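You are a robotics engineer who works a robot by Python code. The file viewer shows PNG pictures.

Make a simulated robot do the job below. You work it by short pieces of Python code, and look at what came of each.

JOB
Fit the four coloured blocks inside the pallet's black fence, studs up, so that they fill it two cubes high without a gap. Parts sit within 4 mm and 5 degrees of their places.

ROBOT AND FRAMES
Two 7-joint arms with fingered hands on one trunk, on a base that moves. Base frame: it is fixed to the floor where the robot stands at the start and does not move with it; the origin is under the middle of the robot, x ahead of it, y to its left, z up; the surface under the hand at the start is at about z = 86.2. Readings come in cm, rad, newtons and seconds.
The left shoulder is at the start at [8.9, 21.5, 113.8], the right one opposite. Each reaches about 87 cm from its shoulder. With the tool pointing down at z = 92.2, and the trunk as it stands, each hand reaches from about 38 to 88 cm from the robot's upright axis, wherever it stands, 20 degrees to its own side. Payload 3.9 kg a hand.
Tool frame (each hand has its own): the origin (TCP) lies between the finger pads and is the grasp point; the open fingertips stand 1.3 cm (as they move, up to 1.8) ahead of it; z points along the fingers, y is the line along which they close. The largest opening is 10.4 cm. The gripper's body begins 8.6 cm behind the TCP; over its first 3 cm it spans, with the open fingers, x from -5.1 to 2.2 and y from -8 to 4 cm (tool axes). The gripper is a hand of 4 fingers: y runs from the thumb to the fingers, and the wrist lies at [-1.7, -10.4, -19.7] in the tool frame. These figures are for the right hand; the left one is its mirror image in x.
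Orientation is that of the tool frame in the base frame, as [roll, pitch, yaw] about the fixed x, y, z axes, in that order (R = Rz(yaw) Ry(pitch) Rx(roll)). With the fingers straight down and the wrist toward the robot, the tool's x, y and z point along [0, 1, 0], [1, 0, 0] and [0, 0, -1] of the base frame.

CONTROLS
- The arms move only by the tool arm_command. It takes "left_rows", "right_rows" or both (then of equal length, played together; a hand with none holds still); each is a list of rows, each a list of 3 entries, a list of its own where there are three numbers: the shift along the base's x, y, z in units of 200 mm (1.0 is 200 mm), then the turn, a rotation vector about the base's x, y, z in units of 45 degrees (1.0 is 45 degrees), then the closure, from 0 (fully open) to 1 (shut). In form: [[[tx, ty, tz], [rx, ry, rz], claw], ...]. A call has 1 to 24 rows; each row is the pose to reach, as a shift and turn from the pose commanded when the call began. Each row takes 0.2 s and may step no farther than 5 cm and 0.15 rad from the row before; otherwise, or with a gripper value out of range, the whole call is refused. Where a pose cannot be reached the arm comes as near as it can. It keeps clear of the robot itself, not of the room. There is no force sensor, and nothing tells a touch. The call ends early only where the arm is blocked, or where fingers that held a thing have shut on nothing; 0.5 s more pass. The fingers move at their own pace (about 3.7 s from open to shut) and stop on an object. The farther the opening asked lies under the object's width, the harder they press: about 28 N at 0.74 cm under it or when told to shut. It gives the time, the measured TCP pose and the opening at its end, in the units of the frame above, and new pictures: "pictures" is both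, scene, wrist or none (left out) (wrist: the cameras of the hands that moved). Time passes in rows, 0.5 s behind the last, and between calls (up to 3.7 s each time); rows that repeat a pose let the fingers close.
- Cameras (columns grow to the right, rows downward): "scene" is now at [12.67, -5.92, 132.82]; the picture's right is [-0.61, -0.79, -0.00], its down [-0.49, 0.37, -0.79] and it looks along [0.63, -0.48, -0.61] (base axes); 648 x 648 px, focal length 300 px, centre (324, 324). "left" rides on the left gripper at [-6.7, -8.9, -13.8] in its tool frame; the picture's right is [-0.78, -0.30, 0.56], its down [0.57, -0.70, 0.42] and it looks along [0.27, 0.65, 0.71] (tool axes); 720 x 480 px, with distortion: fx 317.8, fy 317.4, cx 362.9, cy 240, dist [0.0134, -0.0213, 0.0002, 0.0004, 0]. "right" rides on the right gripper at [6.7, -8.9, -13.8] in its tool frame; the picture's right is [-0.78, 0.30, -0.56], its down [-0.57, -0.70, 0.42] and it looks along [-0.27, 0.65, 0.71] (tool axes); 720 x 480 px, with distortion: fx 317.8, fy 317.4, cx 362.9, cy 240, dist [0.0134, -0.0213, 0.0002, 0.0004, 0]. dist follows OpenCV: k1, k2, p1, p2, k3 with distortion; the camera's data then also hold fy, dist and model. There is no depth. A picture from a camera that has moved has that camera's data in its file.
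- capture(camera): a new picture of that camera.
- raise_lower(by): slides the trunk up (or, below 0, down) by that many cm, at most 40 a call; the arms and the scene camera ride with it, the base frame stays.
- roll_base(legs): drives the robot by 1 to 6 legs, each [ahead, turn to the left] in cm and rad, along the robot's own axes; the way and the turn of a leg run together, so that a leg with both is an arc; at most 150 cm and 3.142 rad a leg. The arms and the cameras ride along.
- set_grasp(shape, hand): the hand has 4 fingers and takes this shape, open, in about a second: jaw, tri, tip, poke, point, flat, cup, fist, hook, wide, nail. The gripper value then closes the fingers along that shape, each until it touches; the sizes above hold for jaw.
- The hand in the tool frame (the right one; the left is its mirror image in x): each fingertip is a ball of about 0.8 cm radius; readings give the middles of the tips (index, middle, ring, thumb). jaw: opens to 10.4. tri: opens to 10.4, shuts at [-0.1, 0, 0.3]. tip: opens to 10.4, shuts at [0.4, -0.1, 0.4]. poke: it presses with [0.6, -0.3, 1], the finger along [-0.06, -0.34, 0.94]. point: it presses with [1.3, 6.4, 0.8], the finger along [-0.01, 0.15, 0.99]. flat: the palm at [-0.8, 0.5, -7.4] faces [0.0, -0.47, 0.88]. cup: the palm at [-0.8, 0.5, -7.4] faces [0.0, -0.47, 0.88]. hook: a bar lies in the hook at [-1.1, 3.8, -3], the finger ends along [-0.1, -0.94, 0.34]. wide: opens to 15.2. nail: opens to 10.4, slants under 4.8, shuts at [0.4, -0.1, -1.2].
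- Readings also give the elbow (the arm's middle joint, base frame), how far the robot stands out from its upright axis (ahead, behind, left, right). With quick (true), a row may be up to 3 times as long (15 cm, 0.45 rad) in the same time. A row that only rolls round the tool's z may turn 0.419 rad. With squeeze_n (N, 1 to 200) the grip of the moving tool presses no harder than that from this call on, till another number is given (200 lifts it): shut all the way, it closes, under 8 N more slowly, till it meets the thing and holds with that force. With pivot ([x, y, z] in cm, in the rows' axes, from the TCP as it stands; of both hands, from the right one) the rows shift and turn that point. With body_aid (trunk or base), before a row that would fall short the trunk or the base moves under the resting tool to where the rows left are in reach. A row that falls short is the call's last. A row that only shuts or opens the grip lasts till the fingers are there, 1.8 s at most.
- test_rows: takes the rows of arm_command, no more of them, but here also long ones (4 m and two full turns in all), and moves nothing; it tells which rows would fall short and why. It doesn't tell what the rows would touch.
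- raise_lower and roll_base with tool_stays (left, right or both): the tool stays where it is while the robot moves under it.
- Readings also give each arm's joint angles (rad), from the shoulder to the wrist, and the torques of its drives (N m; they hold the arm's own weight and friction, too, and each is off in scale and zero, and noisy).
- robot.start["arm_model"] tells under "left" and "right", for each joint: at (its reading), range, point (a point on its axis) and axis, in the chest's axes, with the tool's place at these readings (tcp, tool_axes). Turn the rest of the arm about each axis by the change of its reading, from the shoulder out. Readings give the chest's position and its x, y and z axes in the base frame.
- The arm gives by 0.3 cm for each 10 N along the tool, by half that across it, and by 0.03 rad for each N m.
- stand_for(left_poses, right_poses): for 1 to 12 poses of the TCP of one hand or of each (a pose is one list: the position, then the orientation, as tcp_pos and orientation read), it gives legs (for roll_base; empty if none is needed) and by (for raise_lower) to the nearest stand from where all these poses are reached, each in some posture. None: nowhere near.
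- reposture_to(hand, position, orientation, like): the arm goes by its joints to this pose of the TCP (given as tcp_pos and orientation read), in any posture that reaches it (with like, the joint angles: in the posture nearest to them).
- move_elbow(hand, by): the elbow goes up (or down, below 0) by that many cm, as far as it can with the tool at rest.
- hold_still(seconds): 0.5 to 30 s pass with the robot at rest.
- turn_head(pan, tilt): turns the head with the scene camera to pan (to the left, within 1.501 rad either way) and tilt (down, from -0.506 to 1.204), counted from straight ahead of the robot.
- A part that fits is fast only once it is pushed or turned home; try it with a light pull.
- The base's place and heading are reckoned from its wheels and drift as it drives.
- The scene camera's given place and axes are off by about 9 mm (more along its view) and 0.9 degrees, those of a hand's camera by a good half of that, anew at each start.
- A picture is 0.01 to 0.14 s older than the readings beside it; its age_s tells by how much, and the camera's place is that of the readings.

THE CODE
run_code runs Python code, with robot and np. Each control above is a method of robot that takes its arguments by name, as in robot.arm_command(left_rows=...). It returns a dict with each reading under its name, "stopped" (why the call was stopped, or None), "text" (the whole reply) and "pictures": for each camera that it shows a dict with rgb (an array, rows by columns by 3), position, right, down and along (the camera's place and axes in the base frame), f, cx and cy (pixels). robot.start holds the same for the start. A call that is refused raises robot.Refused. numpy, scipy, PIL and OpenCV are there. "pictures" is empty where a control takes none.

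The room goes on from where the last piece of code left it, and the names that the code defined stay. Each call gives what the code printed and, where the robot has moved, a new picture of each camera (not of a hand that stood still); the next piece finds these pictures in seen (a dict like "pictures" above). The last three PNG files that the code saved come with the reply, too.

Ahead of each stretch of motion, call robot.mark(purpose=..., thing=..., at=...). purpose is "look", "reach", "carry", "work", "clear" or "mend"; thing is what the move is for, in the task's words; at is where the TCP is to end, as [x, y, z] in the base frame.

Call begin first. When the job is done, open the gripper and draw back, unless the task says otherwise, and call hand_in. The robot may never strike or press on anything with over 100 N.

Request:
begin()

```text
The code runs in /workdir/runs/start0.
time_s: 0.0
left_tcp_pos: [60.09, -8.44, 118.83]
left_orientation: [-3.14, -0.001, 1.571]
left_grip_width: 10.41
left_shape: jaw
left_fingertips: [[-1.2, 5.93, 0.26], [1.14, 5.99, 0.41], [3.44, 6.01, -0.07], [0.02, -5.99, 0.03]]
left_joint angles: [1.984, 0.546, -1.141, 1.031, -1.792, 1.59, -2.244]
left_joint torques: [16.82, 5.6, 7.77, -2.5, -0.1, -0.43, 0.07]
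left_elbow: [34.72, 21.83, 127.21]
right_tcp_pos: [34.65, -49.89, 115.27]
right_orientation: [-3.141, 0.0, 1.574]
right_grip_width: 10.36
right_shape: jaw
right_fingertips: [[1.17, 5.9, 0.34], [-1.11, 6.03, 0.4], [-3.47, 5.89, 0.02], [0.01, -5.98, 0.05]]
right_joint angles: [-0.044, 1.267, 1.126, 1.733, -1.745, 2.011, 3.011]
right_joint torques: [4.49, 14.46, 4.94, 0.89, 0.58, -0.76, 0.04]
right_elbow: [7.51, -50.59, 105.24]
trunk travel left (down, up): [-56.3, 37.7]
robot x, y, heading: [-0.01, 0.13, 0.001]
stands out: [67.8, 23.5, 29.6, 61.7]
chest position: [-0.05, -0.01, 111.03]
chest axes: [[1.0, 0.0, -0.0002], [0.0, 1.0, 0.0002], [0.0002, -0.0002, 1.0]]
head pan, tilt: [-0.656, 0.66]
at 0 s; pictures: scene, right, left
```

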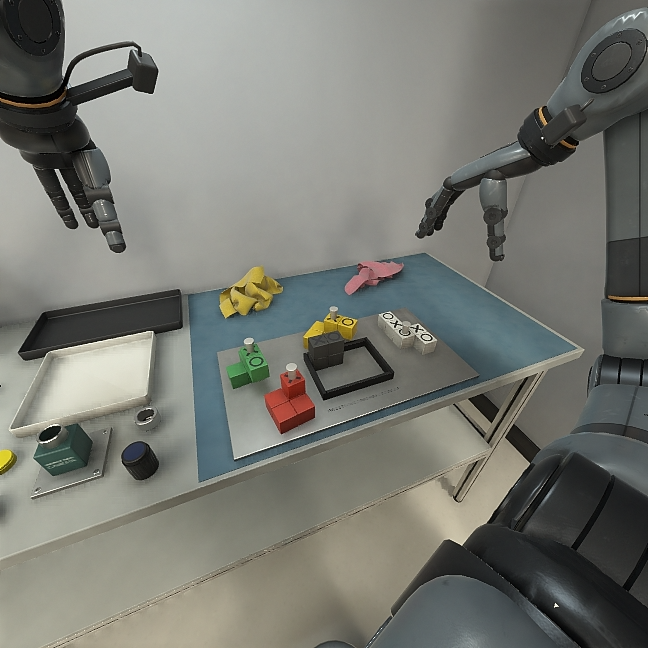

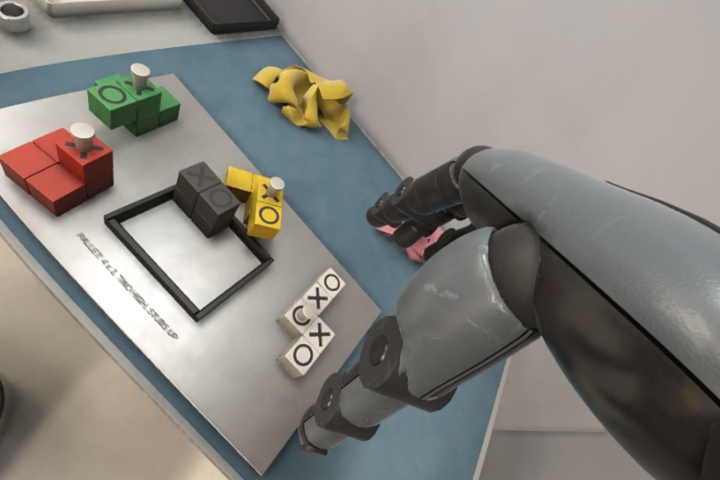

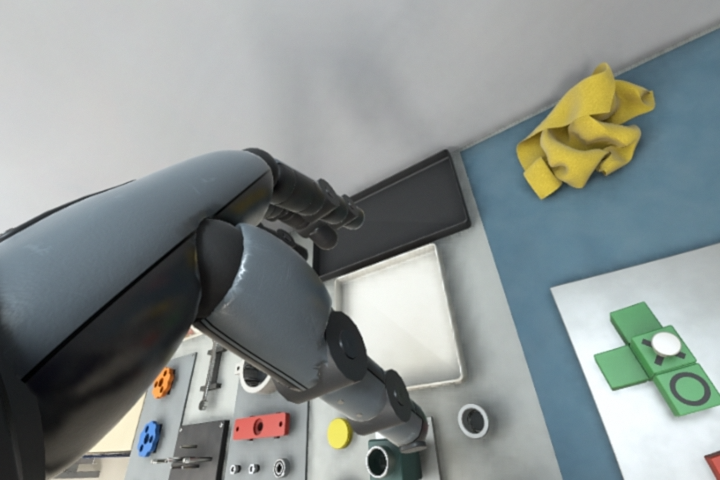

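```python
from PIL import Image
import cv2, json
S=robot.start
print(S.keys())
P0=S['pictures']
for k,v in P0.items():
    print(k,{a:b for a,b in v.items() if a!='rgb'})
def crop(p,box,sc,name):
    im=Image.fromarray(np.asarray(p['rgb']).astype(np.uint8)).crop(box)
    im=im.resize((im.width*sc,im.height*sc),Image.BICUBIC); im.save(name)
crop(P0['scene'],(210,290,460,450),5,'a.png')
crop(P0['right'],(0,40,360,400),3,'b.png')
crop(P0['left'],(540,270,720,480),4,'c.png')
print(S['arm_model'])
```

```text
dict_keys(['stopped', 'text', 'time_s', 'left_tcp_pos', 'left_orientation', 'left_grip_width', 'left_shape', 'left_fingertips', 'left_joint angles', 'left_joint torques', 'left_elbow', 'right_tcp_pos', 'right_orientation', 'right_grip_width', 'right_shape', 'right_fingertips', 'right_joint angles', 'right_joint torques', 'right_elbow', 'trunk travel left (down, up)', 'robot x, y, heading', 'stands out', 'chest position', 'chest axes', 'head pan, tilt', 'pictures', 'arm_model'])
scene {'position': array([ 12.67,  -5.92, 132.82]), 'right': array([-6.105e-01, -7.920e-01, -1.000e-04]), 'down': array([-0.4856,  0.3744, -0.7899]), 'along': array([ 0.6257, -0.4822, -0.6132]), 'f': 299.8, 'cx': 324.0, 'cy': 324.0, 'age_s': 0.023}
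right {'position': array([ 25.66, -43.18, 128.98]), 'right': array([ 0.2981, -0.7753,  0.5568]), 'down': array([-0.7001, -0.5741, -0.4246]), 'along': array([ 0.6489, -0.2632, -0.7139]), 'f': 317.8, 'cx': 362.9, 'cy': 240.0, 'fy': 317.4, 'dist': array([ 0.0134, -0.0213,  0.0002,  0.0004,  0.    ]), 'model': 'radial', 'age_s': 0.049}
left {'position': array([ 51.26, -15.07, 132.51]), 'right': array([-0.2968, -0.7753, -0.5576]), 'down': array([-0.7003,  0.5737, -0.4248]), 'along': array([ 0.6492,  0.2644, -0.7132]), 'f': 317.8, 'cx': 362.9, 'cy': 240.0, 'fy': 317.4, 'dist': array([ 0.0134, -0.0213,  0.0002,  0.0004,  0.    ]), 'model': 'radial', 'age_s': 0.039}
{'left': {'at': [1.98514, 0.54629, -1.1411, 1.03149, -1.7928, 1.59052, -2.2438], 'range': [[-1.15192, 2.96706], [-0.40143, 2.56563], [-2.56563, 2.56563], [0.03491, 2.51327], [-2.86234, 2.86234], [-2.00713, 2.00713], [-3.00197, 3.00197]], 'point': [[6.98, 15.38, 0.01], [8.86, 21.48, 2.76], [16.56, 22.5, 6.62], [34.64, 21.95, 16.19], [42.15, 15.23, 21.31], [49.57, -6.73, 27.47], [52.88, -6.73, 23.08]], 'axis': [[0.0, -0.9554, -0.2953], [-0.4027, -0.2703, 0.8745], [-0.8877, -0.1176, -0.4452], [0.4591, -0.1524, -0.8752], [-0.4859, 0.7817, -0.391], [0.6244, 0.6235, 0.4706], [-0.6019, 0.0001, 0.7986]], 'slides': [False, False, False, False, False, False, False], 'tcp': [60.02, -8.41, 7.82], 'tool_axes': [[-0.0002, 1.0, -0.0002], [1.0, 0.0002, 0.0001], [0.0001, -0.0002, -1.0]]}, 'right': {'at': [-0.04363, 1.26641, 1.12556, 1.73364, -1.74481, 2.00992, 3.00999], 'range': [[-1.15192, 2.96706], [-0.40143, 2.56563], [-2.56563, 2.56563], [0.03491, 2.51327], [-2.86234, 2.86234], [-2.00713, 2.00713], [-3.00197, 3.00197]], 'point': [[6.98, -15.33, 0.01], [6.89, -22.28, 0.01], [6.68, -30.56, -2.58], [7.56, -50.69, -6.12], [12.73, -54.91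, 3.0], [24.04, -51.54, 23.88], [27.35, -51.54, 19.49]], 'axis': [[0.0, -0.9553, 0.2957], [-0.9991, 0.0129, 0.0415], [-0.0247, -0.9539, -0.299], [-0.8863, -0.1175, 0.448], [0.4604, -0.1178, 0.8799], [0.1037, 0.9915, 0.0785], [0.6022, 0.0002, -0.7983]], 'slides': [False, False, False, False, False, False, False], 'tcp': [34.49, -49.86, 4.23], 'tool_axes': [[-0.0011, 1.0, -0.0006], [1.0, 0.0011, 0.0005], [0.0005, -0.0006, -1.0]]}}
at 0 s; pictures: a.png, b.png, c.png
```

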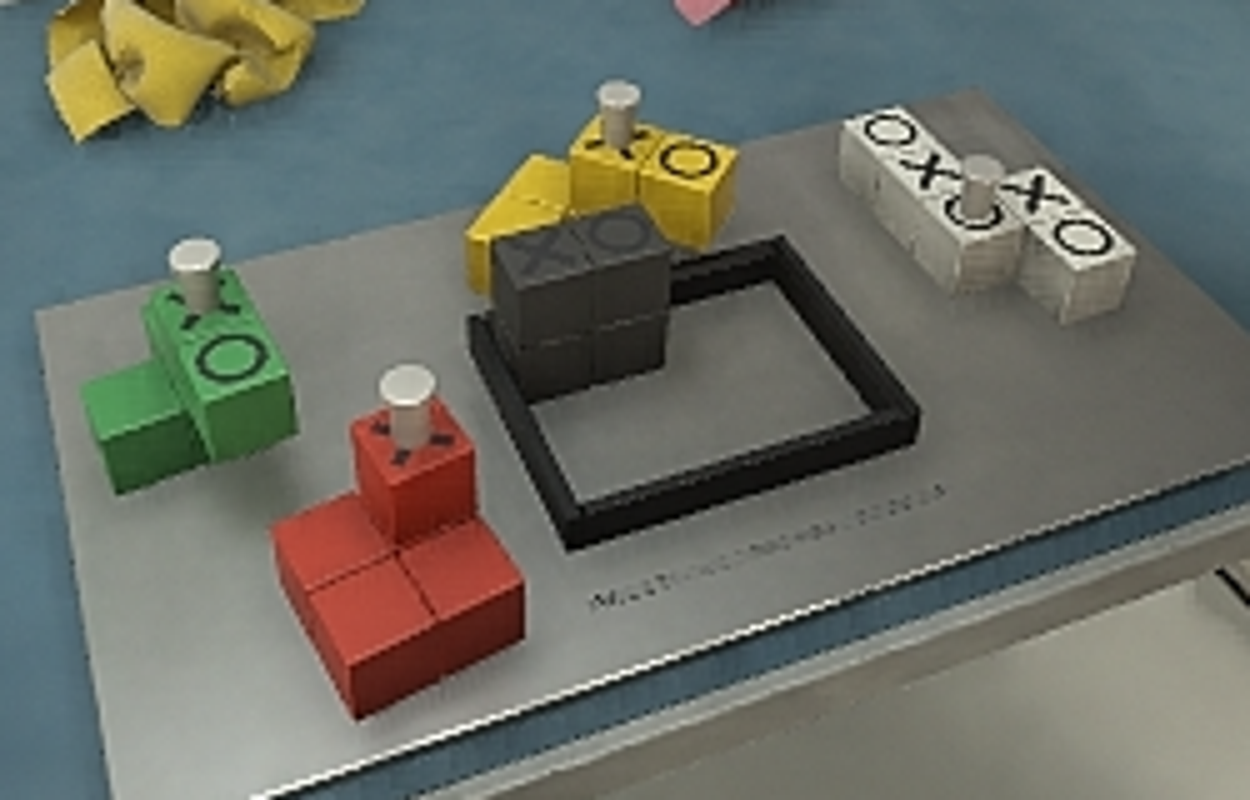

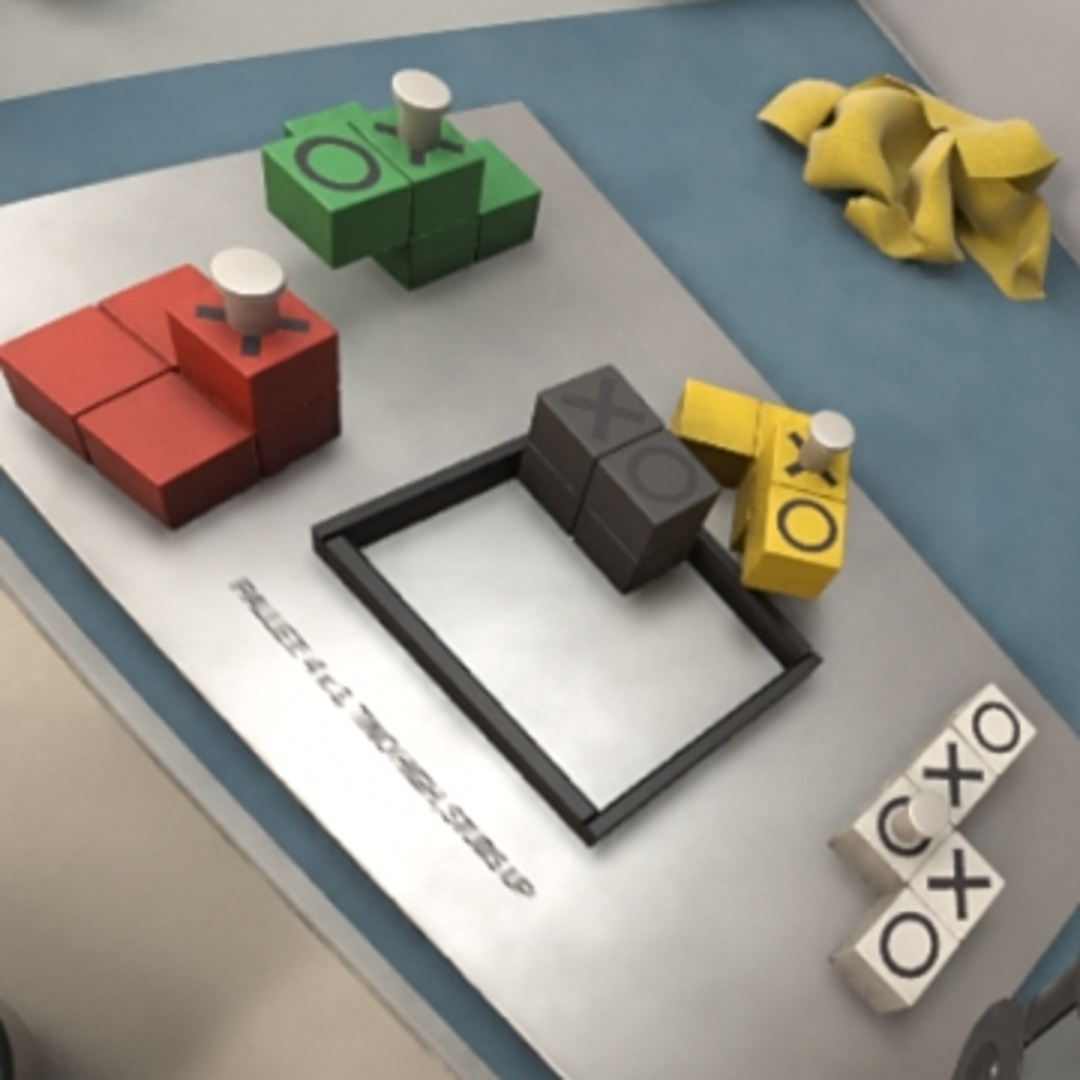

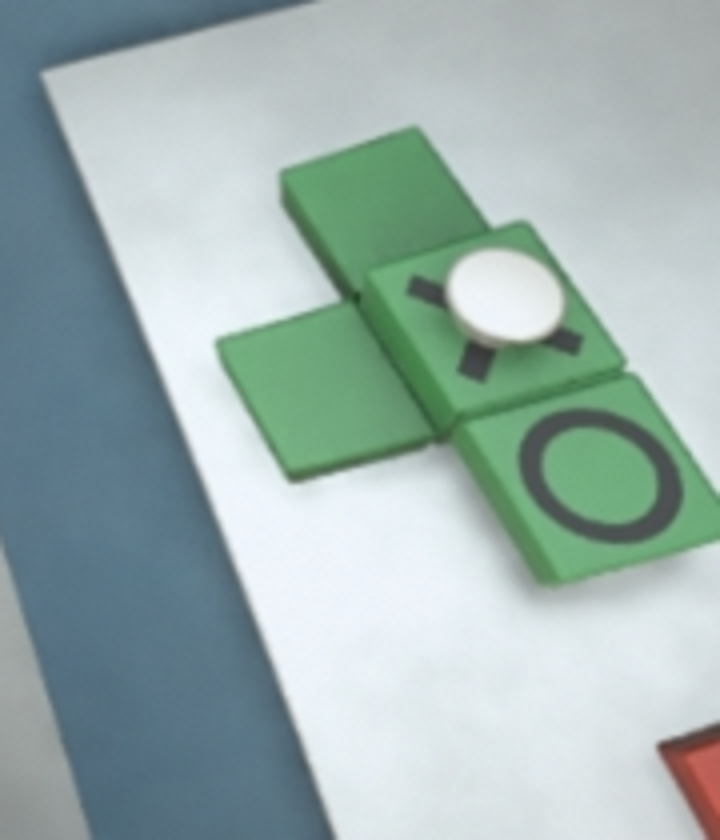

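```python
def avgcap(cam,n=6):
    ps=[robot.capture(camera=cam)['pictures'][cam] for _ in range(n)]
    p=dict(ps[-1]); p['rgb']=np.mean([np.asarray(q['rgb'],float) for q in ps],0)
    return p
A={c:avgcap(c) for c in ['scene','right','left']}
for c in A: print(c,A[c]['position'],A[c]['along'])
def Kd(p):
    K=np.array([[p['f'],0,p['cx']],[0,p.get('fy',p['f']),p['cy']],[0,0,1.]]); d=np.array(p.get('dist',np.zeros(5)),float); return K,d
def Rc(p):
    R=np.array([p['right'],p['down'],p['along']]).T
    u,s,vt=np.linalg.svd(R); return u@vt
def ray(p,uv):
    K,d=Kd(p); x=cv2.undistortPoints(np.array([[uv]],float),K,d)[0,0]
    return Rc(p)@np.array([x[0],x[1],1.])
def bp(p,uv,z):
    r=ray(p,uv); c=np.array(p['position']); return c+r*(z-c[2])/r[2]
def proj(p,X):
    X=np.atleast_2d(X); Y=(X-np.array(p['position']))@Rc(p); K,d=Kd(p)
    x=Y[:,0]/Y[:,2]; y=Y[:,1]/Y[:,2]; r2=x*x+y*y; k=1+d[0]*r2+d[1]*r2*r2+d[4]*r2**3
    xd=x*k+2*d[2]*x*y+d[3]*(r2+2*x*x); yd=y*k+d[2]*(r2+2*y*y)+2*d[3]*x*y
    return np.stack([K[0,0]*xd+K[0,2],K[1,1]*yd+K[1,2]],1)
def tri(obs):
    M=np.zeros((3,3));b=np.zeros(3)
    for p,uv in obs:
        r=ray(p,uv); r/=np.linalg.norm(r); Q=np.eye(3)-np.outer(r,r); M+=Q; b+=Q@np.array(p['position'])
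    X=np.linalg.solve(M,b); return X,[np.round(proj(p,X)[0]-uv,1) for p,uv in obs]
np.set_printoptions(precision=3,suppress=True,linewidth=160)
s=lambda u,v:(210+u/5-.5,290+v/5-.5); r_=lambda u,v:(u/3-.5,40+v/3-.5); l_=lambda u,v:(540+u/4-.5,270+v/4-.5)
for n,a,b in [('red stud',(408,384),(247,272)),('green stud',(196,256),(421,90)),('yel stud',(620,95),(830,430)),('white stud',(983,170),(928,815)),('dark top',(670,250),(722,488)),('dark bot',(665,365),(627,592)),('red bot',(524,637),(173,528)),('plate',(35,312),(521,101))]:
    print(n,*tri([(A['scene'],s(*a)),(A['right'],r_(*b))]))
print(tri([(A['left'],l_(506,295)),(A['right'],r_(421,90))]))
print(tri([(A['left'],l_(41,72)),(A['right'],r_(521,101))]))
crop(A['scene'],(290,295,410,405),9,'a.png')
crop(A['right'],(165,145,305,275),8,'b.png')
crop(A['right'],(260,255,360,390),8,'c.png')
```

```text
scene [ 12.67  -5.92 132.82] [ 0.6257 -0.4822 -0.6132]
right [ 25.66 -43.18 128.98] [ 0.6489 -0.2632 -0.7139]
left [ 51.26 -15.07 132.51] [ 0.6492  0.2644 -0.7132]
red stud [ 45.128 -23.563  95.53 ] [array([-1. , -1.2]), array([-1.2,  2.4])]
green stud [ 56.11  -20.892  95.52 ] [array([-1.4, -2.2]), array([-1.8,  3.9])]
yel stud [ 55.138 -41.034  94.846] [array([-1. , -1.4]), array([-1.3,  2.6])]
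white stud [ 44.402 -54.234  90.571] [array([-0.1, -0. ]), array([-0. ,  0.1])]
dark top [ 50.244 -39.031  91.345] [array([-4.3, -5.7]), array([-5.7, 10.3])]
dark bot [ 47.997 -38.006  85.394] [array([-1.2, -1.2]), array([-1.1,  2.5])]
red bot [ 40.002 -24.5    85.952] [array([-1.1, -1. ]), array([-1.1,  2.2])]
plate [ 68.723 -17.186  85.666] [array([-1.7, -2.8]), array([-2.1,  4.2])]
(array([ 54.55 , -22.291,  98.001]), [array([-0.1,  0.9]), array([0.8, 0. ])])
(array([ 65.696, -19.163,  89.649]), [array([ 0. , -0.4]), array([-0.3,  0. ])])
at 0 s; pictures: a.png, b.png, c.png
```

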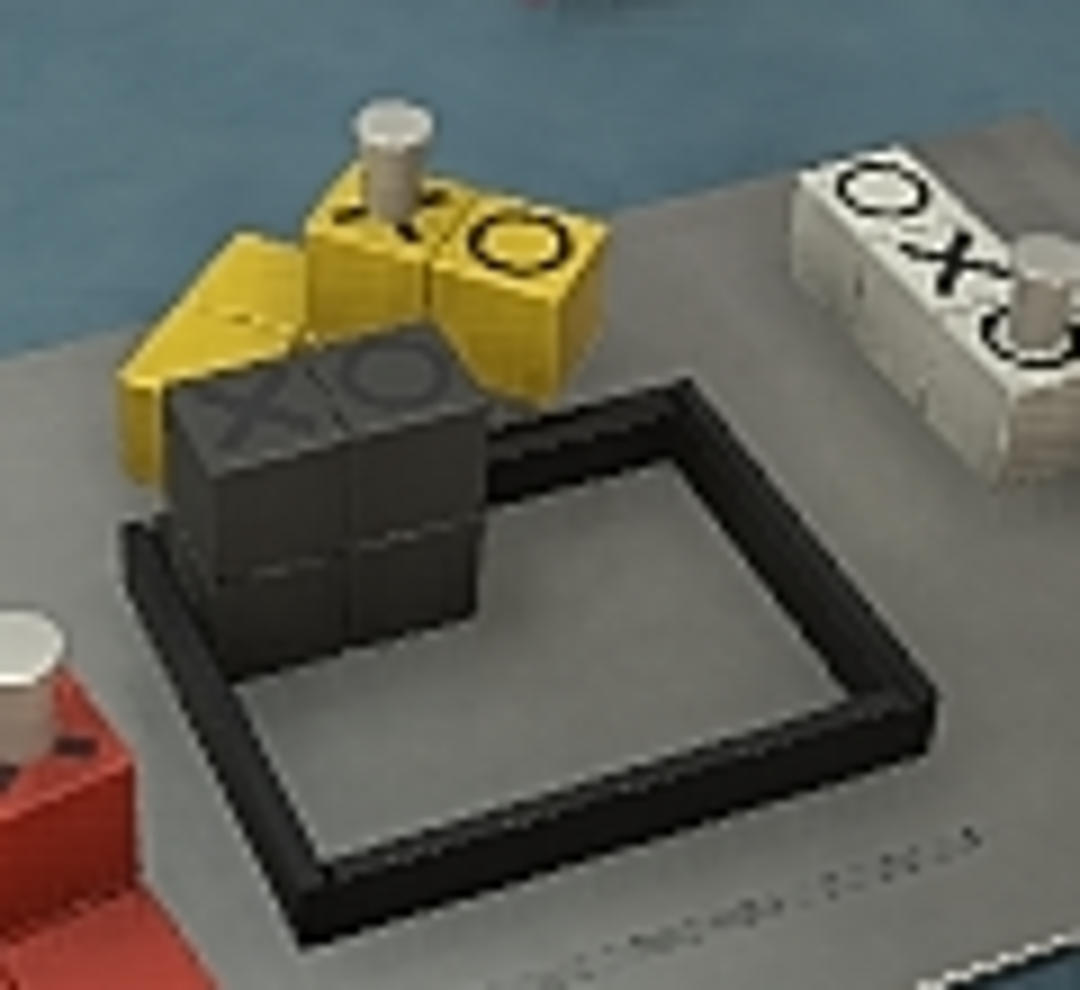

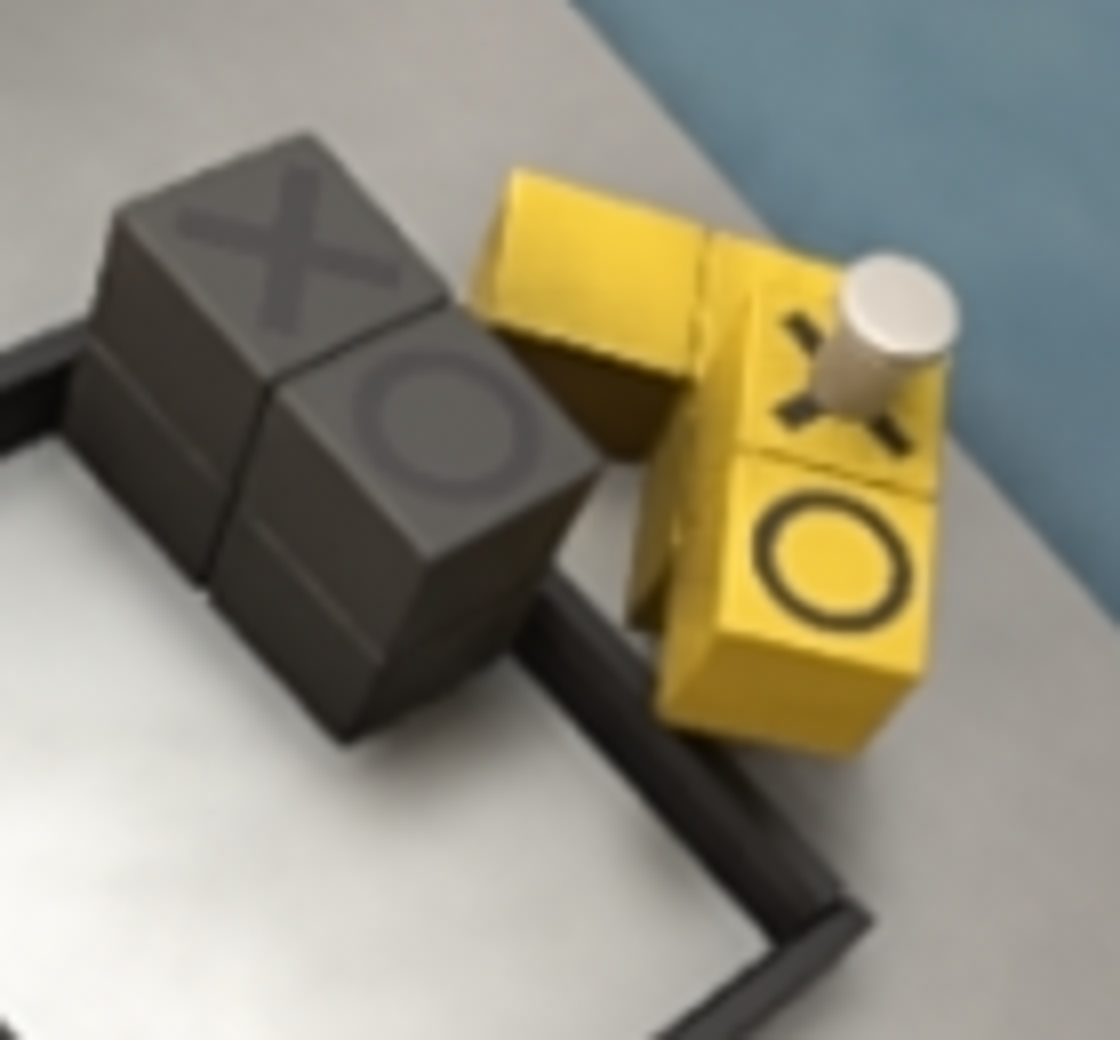

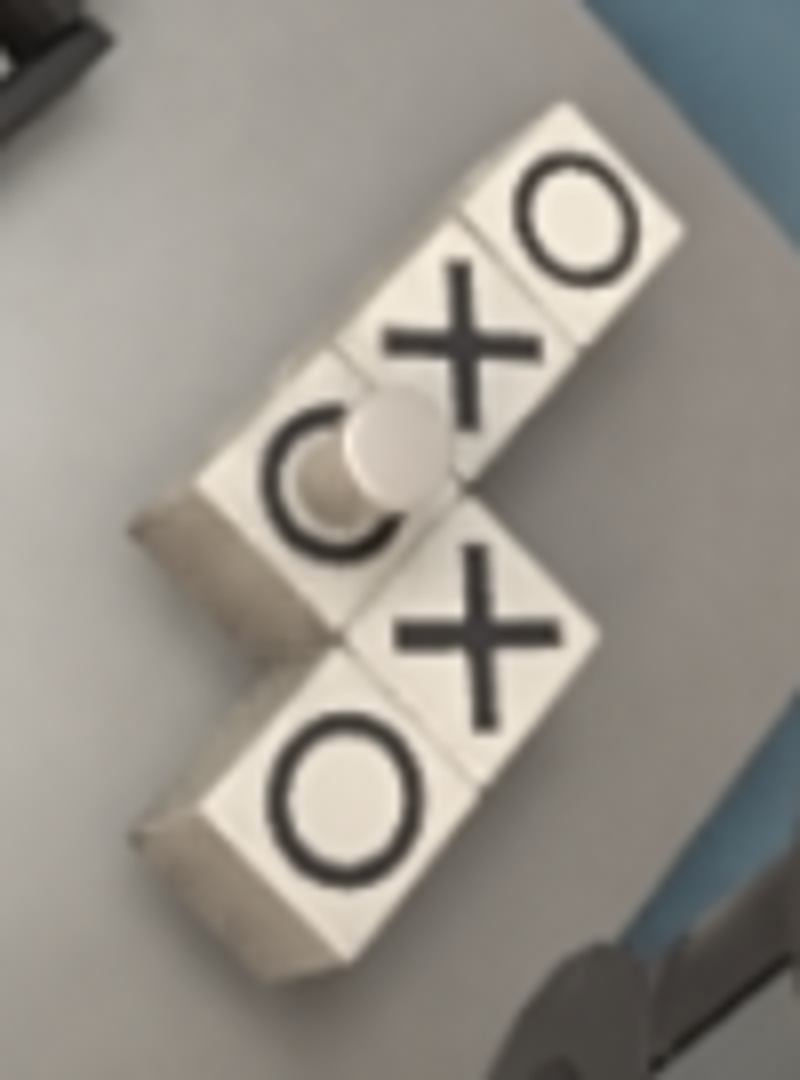

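```python
R_=A['right']
y_=lambda u,v:(165+u/8-.5,145+v/8-.5); w_=lambda u,v:(260+u/8-.5,255+v/8-.5)
z0=86.8;a=3.2
for n,pts,z in [('dark',[y_(118,210),y_(310,130),y_(608,462),y_(430,560)],z0+2*a),('yeltop',[y_(757,280),y_(720,626),y_(922,672)],z0+2*a),('yellow',[y_(515,168),y_(492,318),y_(700,375),y_(710,232)],z0+a),
 ('white',[w_(566,98),w_(688,228),w_(465,487),w_(603,633),w_(348,964),w_(200,806),w_(340,638),w_(196,483)],z0+a),
 ('fence in',[r_(358,549),r_(599,811),r_(785,669)],z0),('plate',[r_(521,101),(262,476),(381,308)],z0)]:
    X=np.array([bp(R_,p,z) for p in pts]); print(n); print(X[:,:2]); print(np.linalg.norm(np.diff(X,axis=0),axis=1))
crop(A['scene'],(215,330,330,440),9,'a.png')
crop(A['right'],(0,55,190,225),6,'b.png')
crop(A['right'],(95,150,285,330),6,'c.png')
```

```text
dark
[[ 49.547 -31.438]
 [ 52.832 -32.338]
 [ 50.828 -38.97 ]
 [ 47.504 -37.991]]
[3.406 6.928 3.465]
yeltop
[[ 55.741 -38.831]
 [ 49.442 -41.872]
 [ 50.934 -44.862]]
[6.995 3.341]
yellow
[[ 57.226 -34.093]
 [ 54.195 -35.594]
 [ 55.812 -38.79 ]
 [ 58.709 -37.256]]
[3.382 3.582 3.278]
white
[[ 52.678 -54.385]
 [ 51.799 -57.691]
 [ 44.861 -55.784]
 [ 43.935 -59.159]
 [ 37.195 -57.266]
 [ 38.138 -54.052]
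 [ 41.485 -54.92 ]
 [ 42.447 -51.622]]
[3.421 7.195 3.5   7.    3.35  3.457 3.436]
fence in
[[ 42.955 -29.442]
 [ 38.844 -42.811]
 [ 48.714 -45.736]]
[13.987 10.294]
plate
[[ 68.645 -17.448]
 [ 26.832 -58.691]
 [ 53.81  -66.652]]
[58.731 28.128]
at 0 s; pictures: a.png, b.png, c.png
```

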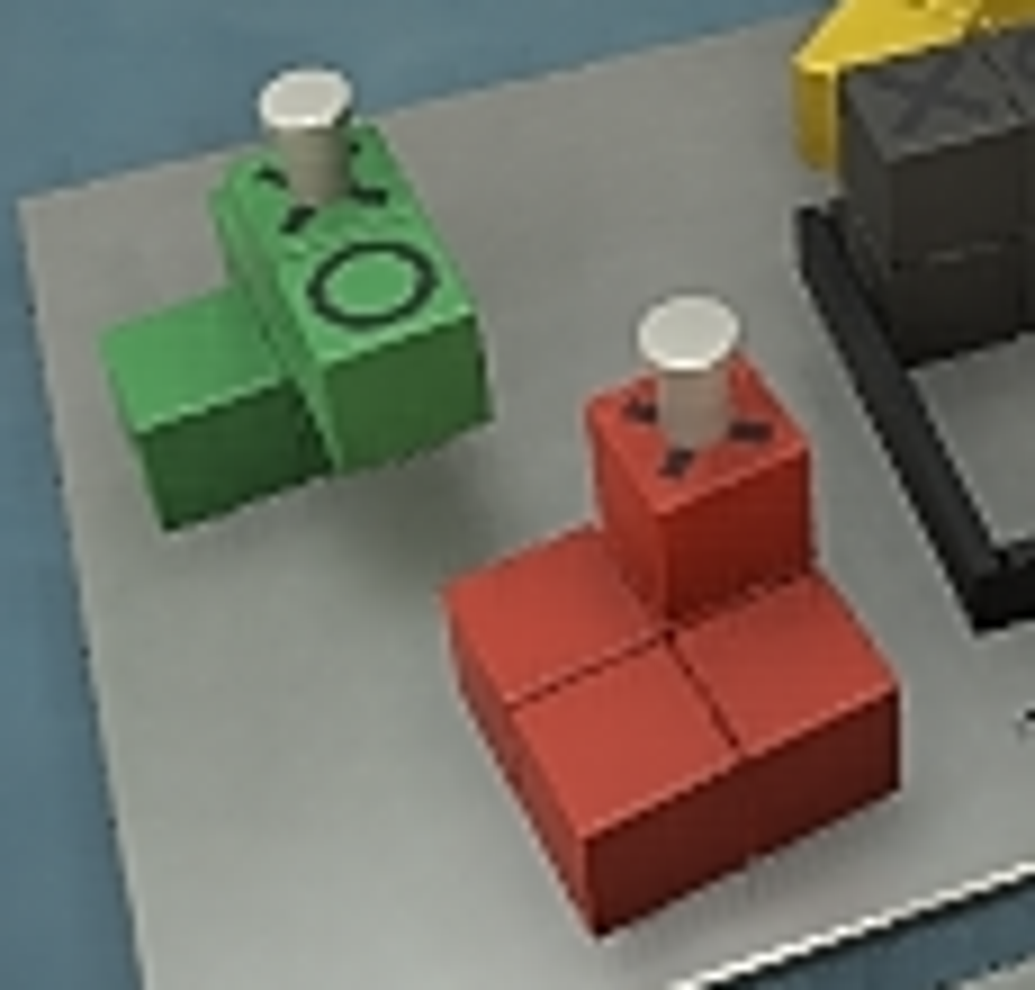

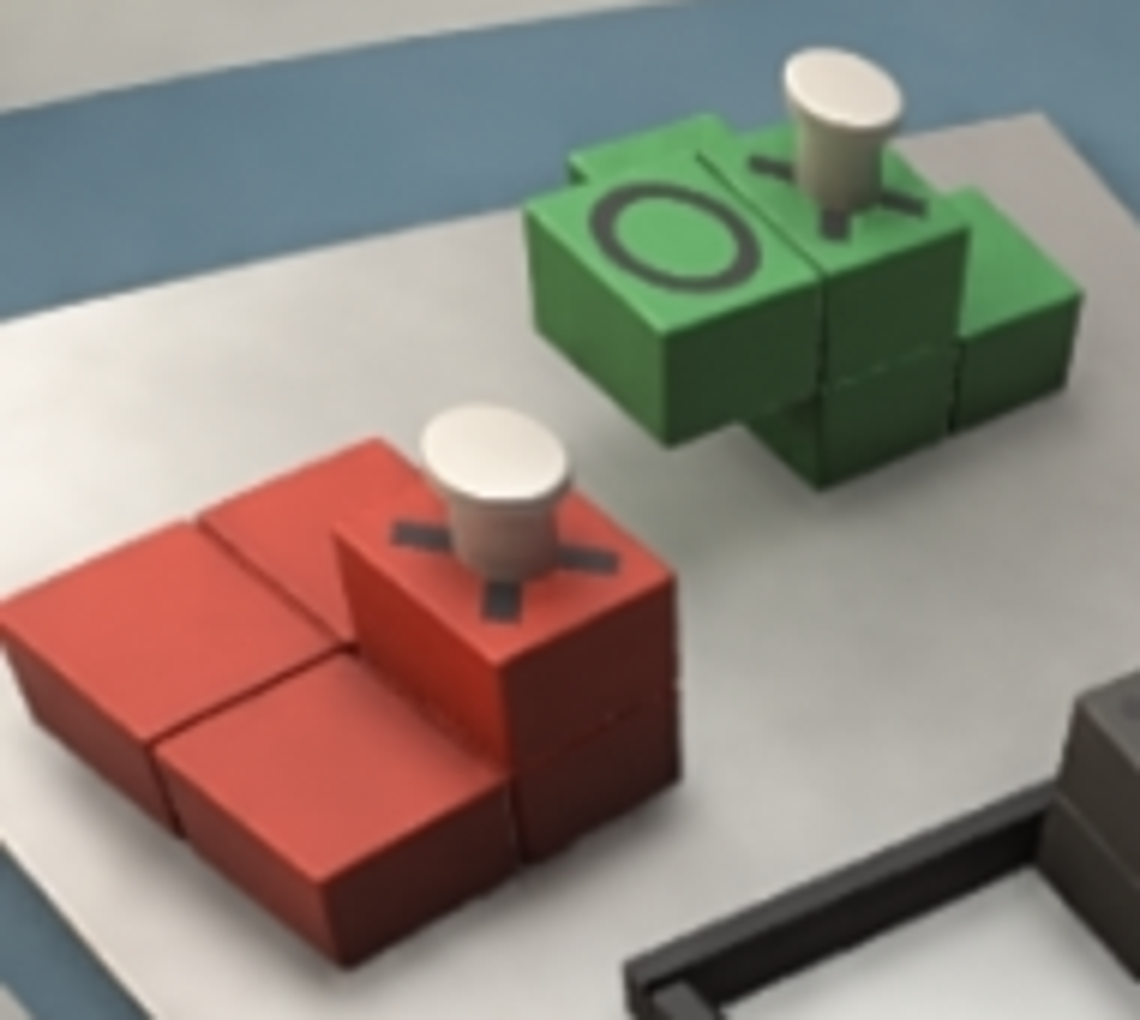

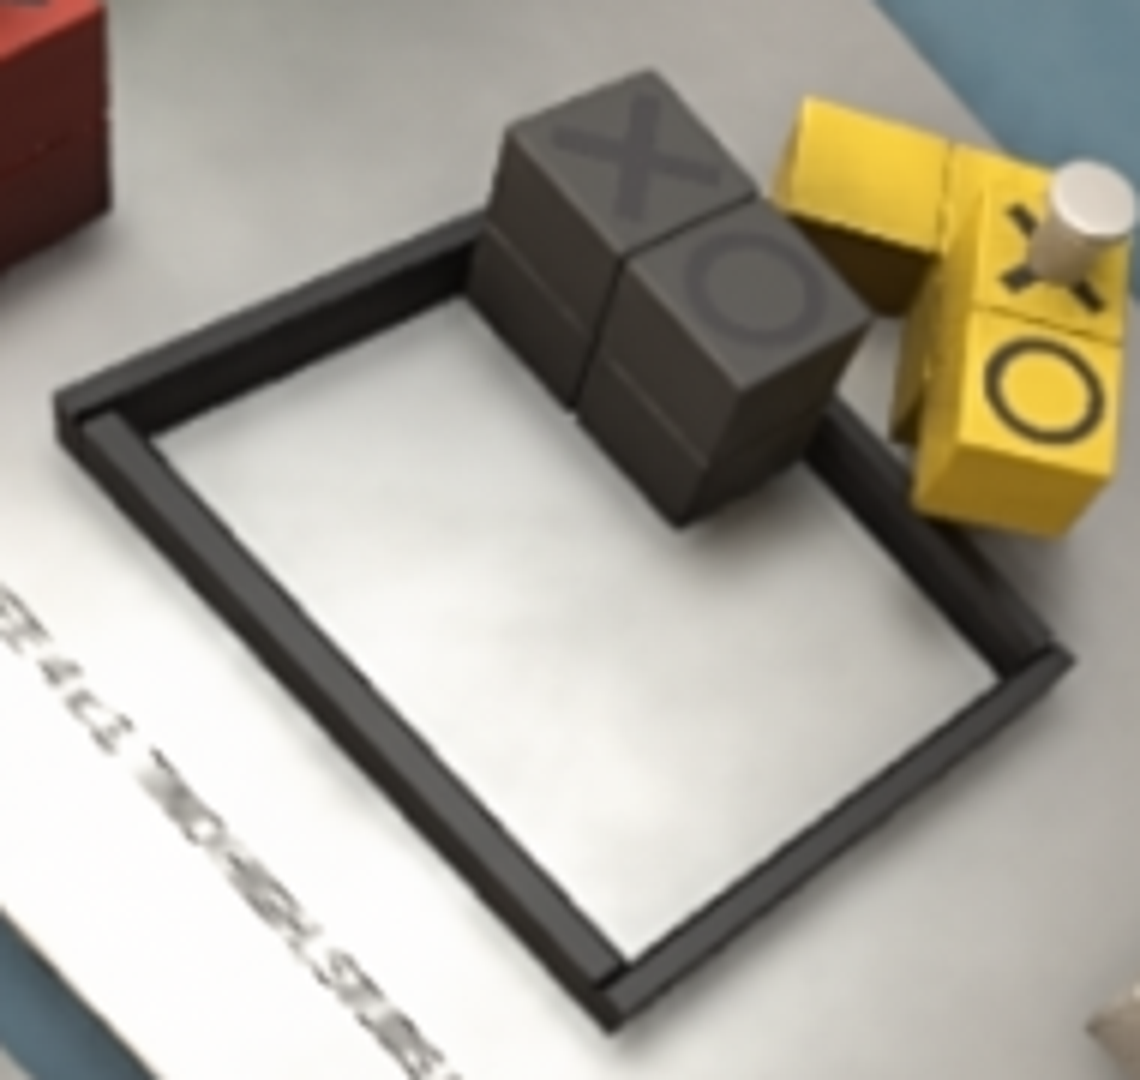

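```python
import itertools
from scipy.spatial.transform import Rotation as Rot
from scipy.optimize import least_squares
SH={'red':[(0,0,0),(-1,0,0),(0,1,0),(-1,1,0),(0,0,1)],
'green':[(0,0,0),(1,0,0),(0,1,0),(0,0,1),(-1,0,1)],
'yellow':[(0,0,0),(1,0,0),(1,1,0),(0,0,1),(-1,0,1)],
'white':[(0,0,0),(1,0,0),(2,0,0),(0,-1,0),(-1,-1,0)],
'dark':[(2,3,0),(2,2,0),(2,3,1),(2,2,1)]}
free={(i,j,k) for i in range(3) for j in range(4) for k in range(2)}-set(SH['dark'])
def rot(c,q):
    x,y,z=c
    for _ in range(q%4): x,y=-y,x
    return x,y,z
pl={}
for n in ['red','green','yellow','white']:
    pl[n]=[]
    for q in range(4):
        for i in range(3):
            for j in range(4):
                for k in range(2):
                    cs={(rot(c,q)[0]+i,rot(c,q)[1]+j,c[2]+k) for c in SH[n]}
                    if cs<=free: pl[n].append(((q,i,j,k),cs))
for combo in itertools.product(*pl.values()):
    if len(set().union(*[c[1] for c in combo]))==20:
        print({n:c[0] for n,c in zip(pl,combo)})
        for i in (2,1,0):
            print('   '.join(''.join(next((n[0] for n,c in zip(pl,combo) if (i,j,k) in c[1]),'#') for j in (3,2,1,0)) for k in (0,1)))
s1=lambda u,v:(290+u/9-.5,295+v/9-.5); s2=lambda u,v:(215+u/9-.5,330+v/9-.5)
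g_=lambda u,v:(u/6-.5,55+v/6-.5); f_=lambda u,v:(95+u/6-.5,150+v/6-.5)
h=.5
OBS=[('right','dark',(1.5,3.5,2),y_(118,210)),('right','dark',(2.5,3.5,2),y_(310,130)),('right','dark',(2.5,1.5,2),y_(608,462)),('right','dark',(1.5,1.5,2),y_(430,560)),('right','dark',(1.5,1.5,0),y_(345,746)),
('right','yellow',(.5,.5,2),y_(757,280)),('right','yellow',(-1.5,.5,2),y_(720,626)),('right','yellow',(-1.5,-.5,2),y_(922,672)),('right','yellow',(1.5,1.5,1),y_(515,168)),('right','yellow',(.5,1.5,1),y_(492,318)),('right','yellow',(-1.5,.5,1),y_(660,720)),('right','yellow',(-1.5,-.5,1),y_(852,760)),
('right','white',(2.5,.5,1),w_(566,98)),('right','white',(2.5,-.5,1),w_(688,228)),('right','white',(.5,-1.5,1),w_(603,633)),('right','white',(-1.5,-1.5,1),w_(348,964)),('right','white',(-1.5,-.5,1),w_(200,806)),('right','white',(-.5,.5,1),w_(196,483)),('right','white',(-.5,.5,0),w_(128,530)),('right','white',(-1.5,-.5,0),w_(130,840)),
('right','red',(-.5,-.5,2),g_(500,662)),('right','red',(.5,-.5,2),g_(677,573)),('right','red',(-.5,.5,2),g_(332,527)),('right','red',(.5,1.5,1),g_(378,436)),('right','red',(-1.5,-.5,1),g_(324,884)),('right','red',(-1.5,-.5,0),g_(345,970)),('right','red',(.5,-.5,0),g_(682,778)),
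('right','green',(-1.5,.5,2),g_(525,207)),('right','green',(-1.5,-.5,2),g_(665,333)),('right','green',(.5,-.5,2),g_(970,227)),('right','green',(1.5,-.5,1),g_(1084,293)),('right','green',(-1.5,-.5,1),g_(668,447)),('right','green',(-.5,-.5,0),g_(820,491)),('right','green',(.5,1.5,1),g_(714,114)),('right','green',(1.5,-.5,0),g_(1066,386)),
('left','green',(1.5,.5,1),l_(281,172)),('left','green',(1.5,-.5,1),l_(417,125)),('left','green',(.5,1.5,1),l_(216,341)),('left','green',(-.5,1.5,1),l_(292,480)),('left','green',(.5,-.5,2),l_(526,220)),('left','green',(.5,.5,2),l_(366,272)),('left','green',(-1.5,.5,2),l_(562,582)),
('scene','dark',(1.5,3.5,2),s1(217,475)),('scene','dark',(2.5,3.5,2),s1(163,385)),('scene','dark',(2.5,1.5,2),s1(430,320)),('scene','dark',(1.5,1.5,2),s1(490,402)),('scene','dark',(1.5,1.5,0),s1(477,612)),
('scene','yellow',(-1.5,-.5,2),s1(611,228)),('scene','yellow',(-1.5,.5,2),s1(560,303)),('scene','yellow',(.5,.5,2),s1(305,224)),('scene','yellow',(1.5,1.5,1),s1(118,375)),('scene','yellow',(1.5,-.5,1),s1(243,232)),('scene','yellow',(-1.5,.5,1),s1(552,405)),
('scene','white',(2.5,.5,1),s1(797,174)),('scene','white',(2.5,-.5,1),s1(897,146)),('scene','white',(-.5,.5,1),s1(1012,398)),('scene','white',(-1.5,-1.5,1),s(1137,251)),('scene','white',(-1.5,-.5,1),s(1075,270)),('scene','white',(-1.5,-.5,0),s(1063,323)),
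('scene','red',(-.5,.5,2),s2(662,513)),('scene','red',(-.5,-.5,2),s2(810,446)),('scene','red',(.5,.5,2),s2(584,405)),('scene','red',(.5,1.5,1),s2(441,590)),('scene','red',(-1.5,1.5,1),s2(587,836)),('scene','red',(-1.5,1.5,0),s2(598,940)),('scene','red',(-1.5,-.5,1),s2(900,680)),('scene','red',(-1.5,-.5,0),s2(900,788)),
('scene','green',(-1.5,.5,2),s2(322,365)),('scene','green',(-1.5,-.5,2),s2(478,310)),('scene','green',(-1.5,-.5,1),s2(493,418)),('scene','green',(.5,1.5,1),s2(98,335)),('scene','green',(-.5,1.5,1),s2(135,434)),('scene','green',(-.5,1.5,0),s2(168,532)),
]
def Rz(t): c,s_=np.cos(t),np.sin(t); return np.array([[c,-s_,0],[s_,c,0],[0,0,1]])
def corr(p,e):
    q=dict(p); R=Rc(p); q['position']=np.array(p['position'])+R@e[:3]; R2=R@Rot.from_rotvec(e[3:]).as_matrix()
    q['right'],q['down'],q['along']=R2.T; return q
names=['dark','red','green','yellow','white']; cams=['scene','right','left']
x0=np.r_[3.4,3.3,86.8, 41,-41.5,-.29, 45,-23.5,-.2, 56,-21,-.25, 55,-41,.45, 44,-54,-.27, np.zeros(18)]
def res(x):
    a,hh,z0=x[:3]; o=[]
    C={c:corr(A[c],x[18+6*i:24+6*i]) for i,c in enumerate(cams)}
    for c,n,L,uv in OBS:
        b=x[3+3*names.index(n):][:3]
        X=Rz(b[2])@(np.array(L)*[a,a,hh])+[b[0],b[1],z0]
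        o+=list((proj(C[c],X)[0]-uv)/.5)
    for i,c in enumerate(cams):
        k=1 if c=='scene' else .55
        o+=list(x[18+6*i:24+6*i]/(k*np.array([.45,.45,.7,.009,.009,.009])))
    o.append((z0-86.7)/.4)
    return np.array(o)
sol=least_squares(res,x0); x=sol.x; sd=np.sqrt(np.diag(np.linalg.inv(sol.jac.T@sol.jac)))
print(x[:3],sd[:3]); print(x[3:18].reshape(5,3)); print(sd[3:18].reshape(5,3)); print(x[18:].reshape(3,6)); print(np.std(sol.fun[:-19])*.5)
```

```text
{'red': (2, 0, 3, 0), 'green': (3, 0, 1, 0), 'yellow': (0, 1, 0, 0), 'white': (1, 1, 1, 1)}
##yy   ##ww
rrgy   wwwy
rrgg   rggy
[ 3.338  3.25  87.319] [0.024 0.033 0.311]
[[ 40.108 -41.846  -0.292]
 [ 44.315 -24.554  -0.124]
 [ 55.003 -21.991  -0.168]
 [ 53.369 -41.463   0.453]
 [ 42.659 -53.65   -0.262]]
[[0.235 0.221 0.008]
 [0.232 0.198 0.005]
 [0.267 0.211 0.004]
 [0.264 0.219 0.006]
 [0.248 0.264 0.005]]
[[ 0.289 -0.253  0.055  0.01   0.015  0.005]
 [ 0.03   0.329  0.494 -0.01  -0.009 -0.001]
 [-0.301  0.151  0.437 -0.003 -0.005  0.002]]
0.44425373712876676
at 0 s; pictures: none, as the robot has not moved
```

```python
xb=x.copy()
C0={c:corr(A[c],x[18+6*i:24+6*i]) for i,c in enumerate(cams)}
for n,a_,b_ in [('red',s2(690,330),g_(495,450)),('green',s2(306,96),g_(843,86)),('yel',s1(395,122),y_(898,303)),('white',s1(1050,258),w_(400,448))]:
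    print(n,*tri([(C0['scene'],a_),(C0['right'],b_)]))
print('top',x[2]+2*x[1])
AM=S['arm_model']
def fk(q,hand='right',chest=np.array([-0.05,-0.01,111.03]),full=False):
    m=AM[hand]; R=np.eye(3); t=np.zeros(3); pts=[];axs=[]
    for i in range(7):
        ax=np.array(m['axis'][i]); ax/=np.linalg.norm(ax); p=np.array(m['point'][i])
        pts.append(R@p+t+chest); axs.append(R@ax)
        Ri=Rot.from_rotvec(ax*(q[i]-m['at'][i])).as_matrix(); ti=p-Ri@p
        t=R@ti+t; R=R@Ri
    P=R@np.array(m['tcp'])+t+chest; RR=R@np.array(m['tool_axes']).T
    return (P,RR,np.array(pts),np.array(axs)) if full else (P,RR)
R0=np.array([[0,1,0],[1,0,0],[0,0,-1.]]).T
def Rphi(phi): return Rz(phi)@R0
def ik(P,R,q0,hand='right',chest=np.array([-0.05,-0.01,111.03]),it=80):
    rg=np.array(AM[hand]['range']); q=np.array(q0,float); mid=rg.mean(1); hw=(rg[:,1]-rg[:,0])/2
    for k in range(it):
        p,r,pts,axs=fk(q,hand,chest,True)
        e=np.r_[(P-p)/30,Rot.from_matrix(R@r.T).as_rotvec()]
        J=np.vstack([np.cross(axs,p-pts).T/30,axs.T])
        Ji=J.T@np.linalg.inv(J@J.T+1e-3*np.eye(6))
        u=(q-mid)/hw
        dq=Ji@e+(np.eye(7)-Ji@J)@(-0.3*u**5)*(k<it-10)
        dq*=min(1,.3/np.abs(dq).max()); q=np.clip(q+dq,rg[:,0],rg[:,1])
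    return q,np.linalg.norm(e),np.min(np.minimum(q-rg[:,0],rg[:,1]-q))
q0=np.array(S['right_joint angles'])
for P in [np.array([44.3,-24.5,95]),np.array([42.6,-53.6,92])]:
  for sg in (1,-1):
    q=q0.copy()
    for d in range(0,220,20):
        q,e,mg=ik(P,Rphi(np.radians(sg*d)),q); print(sg*d,q,round(e,3),round(mg,2),fk(q,full=True)[2][3])
        if e>.05: break
```

```text
red [ 44.296 -24.576  96.463] [array([0.2, 0.2]), array([ 0.2, -0.4])]
green [ 54.914 -22.034  96.531] [array([0., 0.]), array([ 0., -0.])]
yel [ 53.282 -41.419  96.521] [array([0.1, 0.1]), array([ 0.1, -0.2])]
white [ 42.612 -53.599  93.087] [array([0.1, 0.1]), array([ 0.1, -0.3])]
top 93.81854850213702
0 [ 0.255  0.161  0.425  2.435 -2.837  2.007  3.002] 0.102 0.0 [ 17.369 -27.642  84.308]
0 [ 0.255  0.161  0.425  2.435 -2.837  2.007  3.002] 0.102 0.0 [ 17.369 -27.642  84.308]
0 [-0.283  0.967  0.772  1.723 -1.903  1.424  2.8  ] 0.0 0.2 [  2.427 -47.19   96.675]
20 [-0.505  1.272  0.642  1.549 -1.385  1.213  2.405] 0.0 0.6 [  0.862 -50.172 105.136]
40 [-0.473  1.423  0.476  1.393 -1.09   1.286  1.98 ] 0.0 0.68 [  3.226 -51.022 108.394]
60 [-0.393  1.663  0.148  1.257 -0.737  1.364  1.541] 0.0 0.64 [  6.755 -51.207 113.622]
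80 [ 0.391  1.803 -0.812  1.176 -0.56   1.518  1.16 ] 0.0 0.49 [ 11.183 -50.56  116.781]
100 [ 0.92   1.718 -1.323  1.06  -0.666  1.721  0.881] 0.0 0.29 [ 14.779 -50.06  116.501]
120 [ 1.184  1.637 -1.588  0.984 -0.783  1.865  0.585] 0.0 0.14 [ 17.708 -49.209 116.87 ]
140 [ 1.335  1.582 -1.731  0.974 -0.932  1.947  0.291] 0.0 0.06 [ 19.573 -48.403 117.583]
160 [ 1.441  1.563 -1.811  1.035 -1.105  1.973  0.015] 0.0 0.03 [ 20.297 -47.897 118.555]
180 [ 1.513  1.58  -1.834  1.153 -1.293  1.959 -0.236] 0.0 0.05 [ 19.956 -47.814 119.495]
200 [ 1.539  1.63  -1.799  1.308 -1.485  1.921 -0.47 ] 0.0 0.09 [ 18.668 -48.159 120.107]
0 [-0.283  0.967  0.772  1.723 -1.903  1.424  2.8  ] 0.0 0.2 [  2.427 -47.19   96.675]
-20 [ 0.007  0.608  0.905  1.92  -2.465  1.726  2.95 ] 0.0 0.05 [  8.996 -40.743  88.667]
-40 [ 0.179  0.39   0.946  2.076 -2.862  1.848  3.002] 0.093 0.0 [ 14.103 -35.292  85.979]
at 0 s; pictures: none, as the robot has not moved
```

```python
a,hh,z0=xb[:3]; POSE={n:xb[3+3*i:6+3*i].copy() for i,n in enumerate(names)}
TG={'red':(2,0,3,0),'green':(3,0,1,0),'yellow':(0,1,0,0),'white':(1,1,1,1)}
def cell(i,j): 
    b=POSE['dark']; return (Rz(b[2])@[i*a,j*a,0])[:2]+b[:2]
pts={}
for n in TG:
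    pts[n+' pick']=np.r_[POSE[n][:2],95.3 if n!='white' else 92]; pts[n+' place']=np.r_[cell(*TG[n][1:3]),95.3]
print(pts)
for dz in (0,10,20):
    ch=np.array([-0.05,-0.01,111.03+dz]); print('trunk',dz, list(range(-20,261,20)))
    for n,P in pts.items():
        out={}
        q6,_,_=ik(P,Rphi(np.radians(80)),[0.4,1.6,-0.6,1.3,-0.6,1.5,1.2],chest=ch)
        for rng in (range(80,261,20),range(60,-21,-20)):
            q=q6.copy()
            for d in rng:
                q,e,mg=ik(P,Rphi(np.radians(d)),q,chest=ch,it=40); out[d]=mg if e<.005 else -e
        print('%13s'%n,' '.join('%5.2f'%out[d] for d in sorted(out)))
```

```text
{'red pick': array([ 44.315, -24.554,  95.3  ]), 'red place': array([ 42.99 , -32.255,  95.3  ]), 'green pick': array([ 55.003, -21.991,  95.3  ]), 'green place': array([ 41.068, -38.649,  95.3  ]), 'yellow pick': array([ 53.369, -41.463,  95.3  ]), 'yellow place': array([ 43.304, -42.807,  95.3  ]), 'white pick': array([ 42.659, -53.65 ,  92.   ]), 'white place': array([ 44.265, -39.61 ,  95.3  ])}
trunk 0 [-20, 0, 20, 40, 60, 80, 100, 120, 140, 160, 180, 200, 220, 240, 260]
     red pick -0.19 -0.26 -0.04  0.33  0.46  0.59  0.69  0.50  0.35  0.24  0.17  0.14  0.14  0.17  0.21
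    red place -0.28 -0.25  0.10  0.29  0.40  0.60  0.57  0.38  0.25  0.16  0.10  0.08  0.09  0.12  0.16
   green pick -0.60 -0.94 -0.44  0.21  0.70  0.87  0.64  0.43  0.26  0.13  0.06  0.06  0.10  0.17  0.25
  green place -0.55 -0.12  0.12  0.24  0.34  0.48  0.54  0.31  0.17  0.09  0.04  0.03  0.04  0.07  0.14
  yellow pick -0.85 -0.27  0.37  0.73  0.84  0.58  0.35  0.17  0.04 -0.02 -0.01  0.03  0.10  0.18  0.27
 yellow place -0.38  0.00  0.20  0.31  0.41  0.59  0.40  0.23  0.12  0.05  0.02  0.02  0.05  0.10  0.19
   white pick  0.03  0.19  0.30  0.41  0.57  0.50  0.27  0.13  0.06  0.03  0.05  0.09  0.15  0.24  0.41
  white place -0.42 -0.05  0.19  0.32  0.43  0.65  0.44  0.27  0.15  0.08  0.04  0.04  0.06  0.10  0.17
trunk 10 [-20, 0, 20, 40, 60, 80, 100, 120, 140, 160, 180, 200, 220, 240, 260]
     red pick -0.47  0.00 -0.58  0.25  0.49  0.63  0.75  0.64  0.48  0.38  0.31  0.28  0.28  0.30  0.33
    red place -0.12  0.01  0.20  0.38  0.55  0.71  0.74  0.54  0.41  0.32  0.26  0.24  0.25  0.27  0.31
   green pick -0.61 -0.13 -0.49  0.25  0.79  0.99  0.75  0.54  0.37  0.25  0.19  0.18  0.21  0.27  0.35
  green place -0.05  0.11  0.27  0.37  0.47  0.65  0.67  0.47  0.35  0.27  0.23  0.22  0.23  0.26  0.32
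  yellow pick -0.97 -0.35  0.48  0.84  0.96  0.71  0.48  0.30  0.17  0.12  0.12  0.17  0.24  0.32  0.41
 yellow place  0.11  0.25  0.35  0.44  0.58  0.77  0.57  0.40  0.29  0.23  0.20  0.21  0.23  0.28  0.37
   white pick  0.41  0.41  0.47  0.60  0.76  0.63  0.42  0.28  0.22  0.20  0.22  0.27  0.34  0.43  0.58
  white place  0.08  0.20  0.36  0.47  0.62  0.80  0.61  0.43  0.32  0.25  0.21  0.21  0.23  0.28  0.34
trunk 20 [-20, 0, 20, 40, 60, 80, 100, 120, 140, 160, 180, 200, 220, 240, 260]
     red pick -0.45 -0.02  0.27  0.22  0.62  0.76  0.89  0.74  0.59  0.48  0.42  0.39  0.38  0.40  0.44
    red place -0.17  0.18 -0.26  0.55  0.69  0.83  0.86  0.67  0.53  0.45  0.39  0.38  0.38  0.40  0.44
   green pick  0.45  0.43  0.48  0.41  0.91  1.07  0.82  0.61  0.44  0.33  0.26  0.26  0.30  0.36  0.44
  green place  0.18  0.29 -0.16  0.55  0.75  0.91  0.79  0.61  0.49  0.42  0.38  0.37  0.39  0.42  0.47
  yellow pick  0.52 -0.26  0.74  1.03  1.08  0.79  0.55  0.37  0.25  0.20  0.22  0.28  0.36  0.45  0.55
 yellow place  0.32  0.45  0.51  0.74  0.86  0.93  0.69  0.53  0.42  0.37  0.35  0.36  0.39  0.44  0.52
   white pick  0.57  0.70  0.79  0.89  0.98  0.71  0.50  0.37  0.31  0.32  0.36  0.42  0.50  0.60  0.73
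  white place  0.00 -0.80  0.58  0.71  0.89  0.97  0.73  0.56  0.45  0.38  0.35  0.36  0.38  0.43  0.49
at 0 s; pictures: none, as the robot has not moved
```

```python
crop(A['scene'],(400,90,600,280),6,'a.png')
crop(A['scene'],(0,90,160,270),6,'b.png')
im=Image.new('RGB',(1440,800))
for k,(c,box) in enumerate([('scene',(277,357,307,397)),('right',(67,118,97,158)),('right',(125,58,155,98))]):
    im.paste(Image.fromarray(A[c]['rgb'].astype(np.uint8)).crop(box).resize((480,640),Image.BICUBIC),(480*k,0))
im.save('c.png')
```

```text
at 0 s; pictures: a.png, b.png, c.png
```

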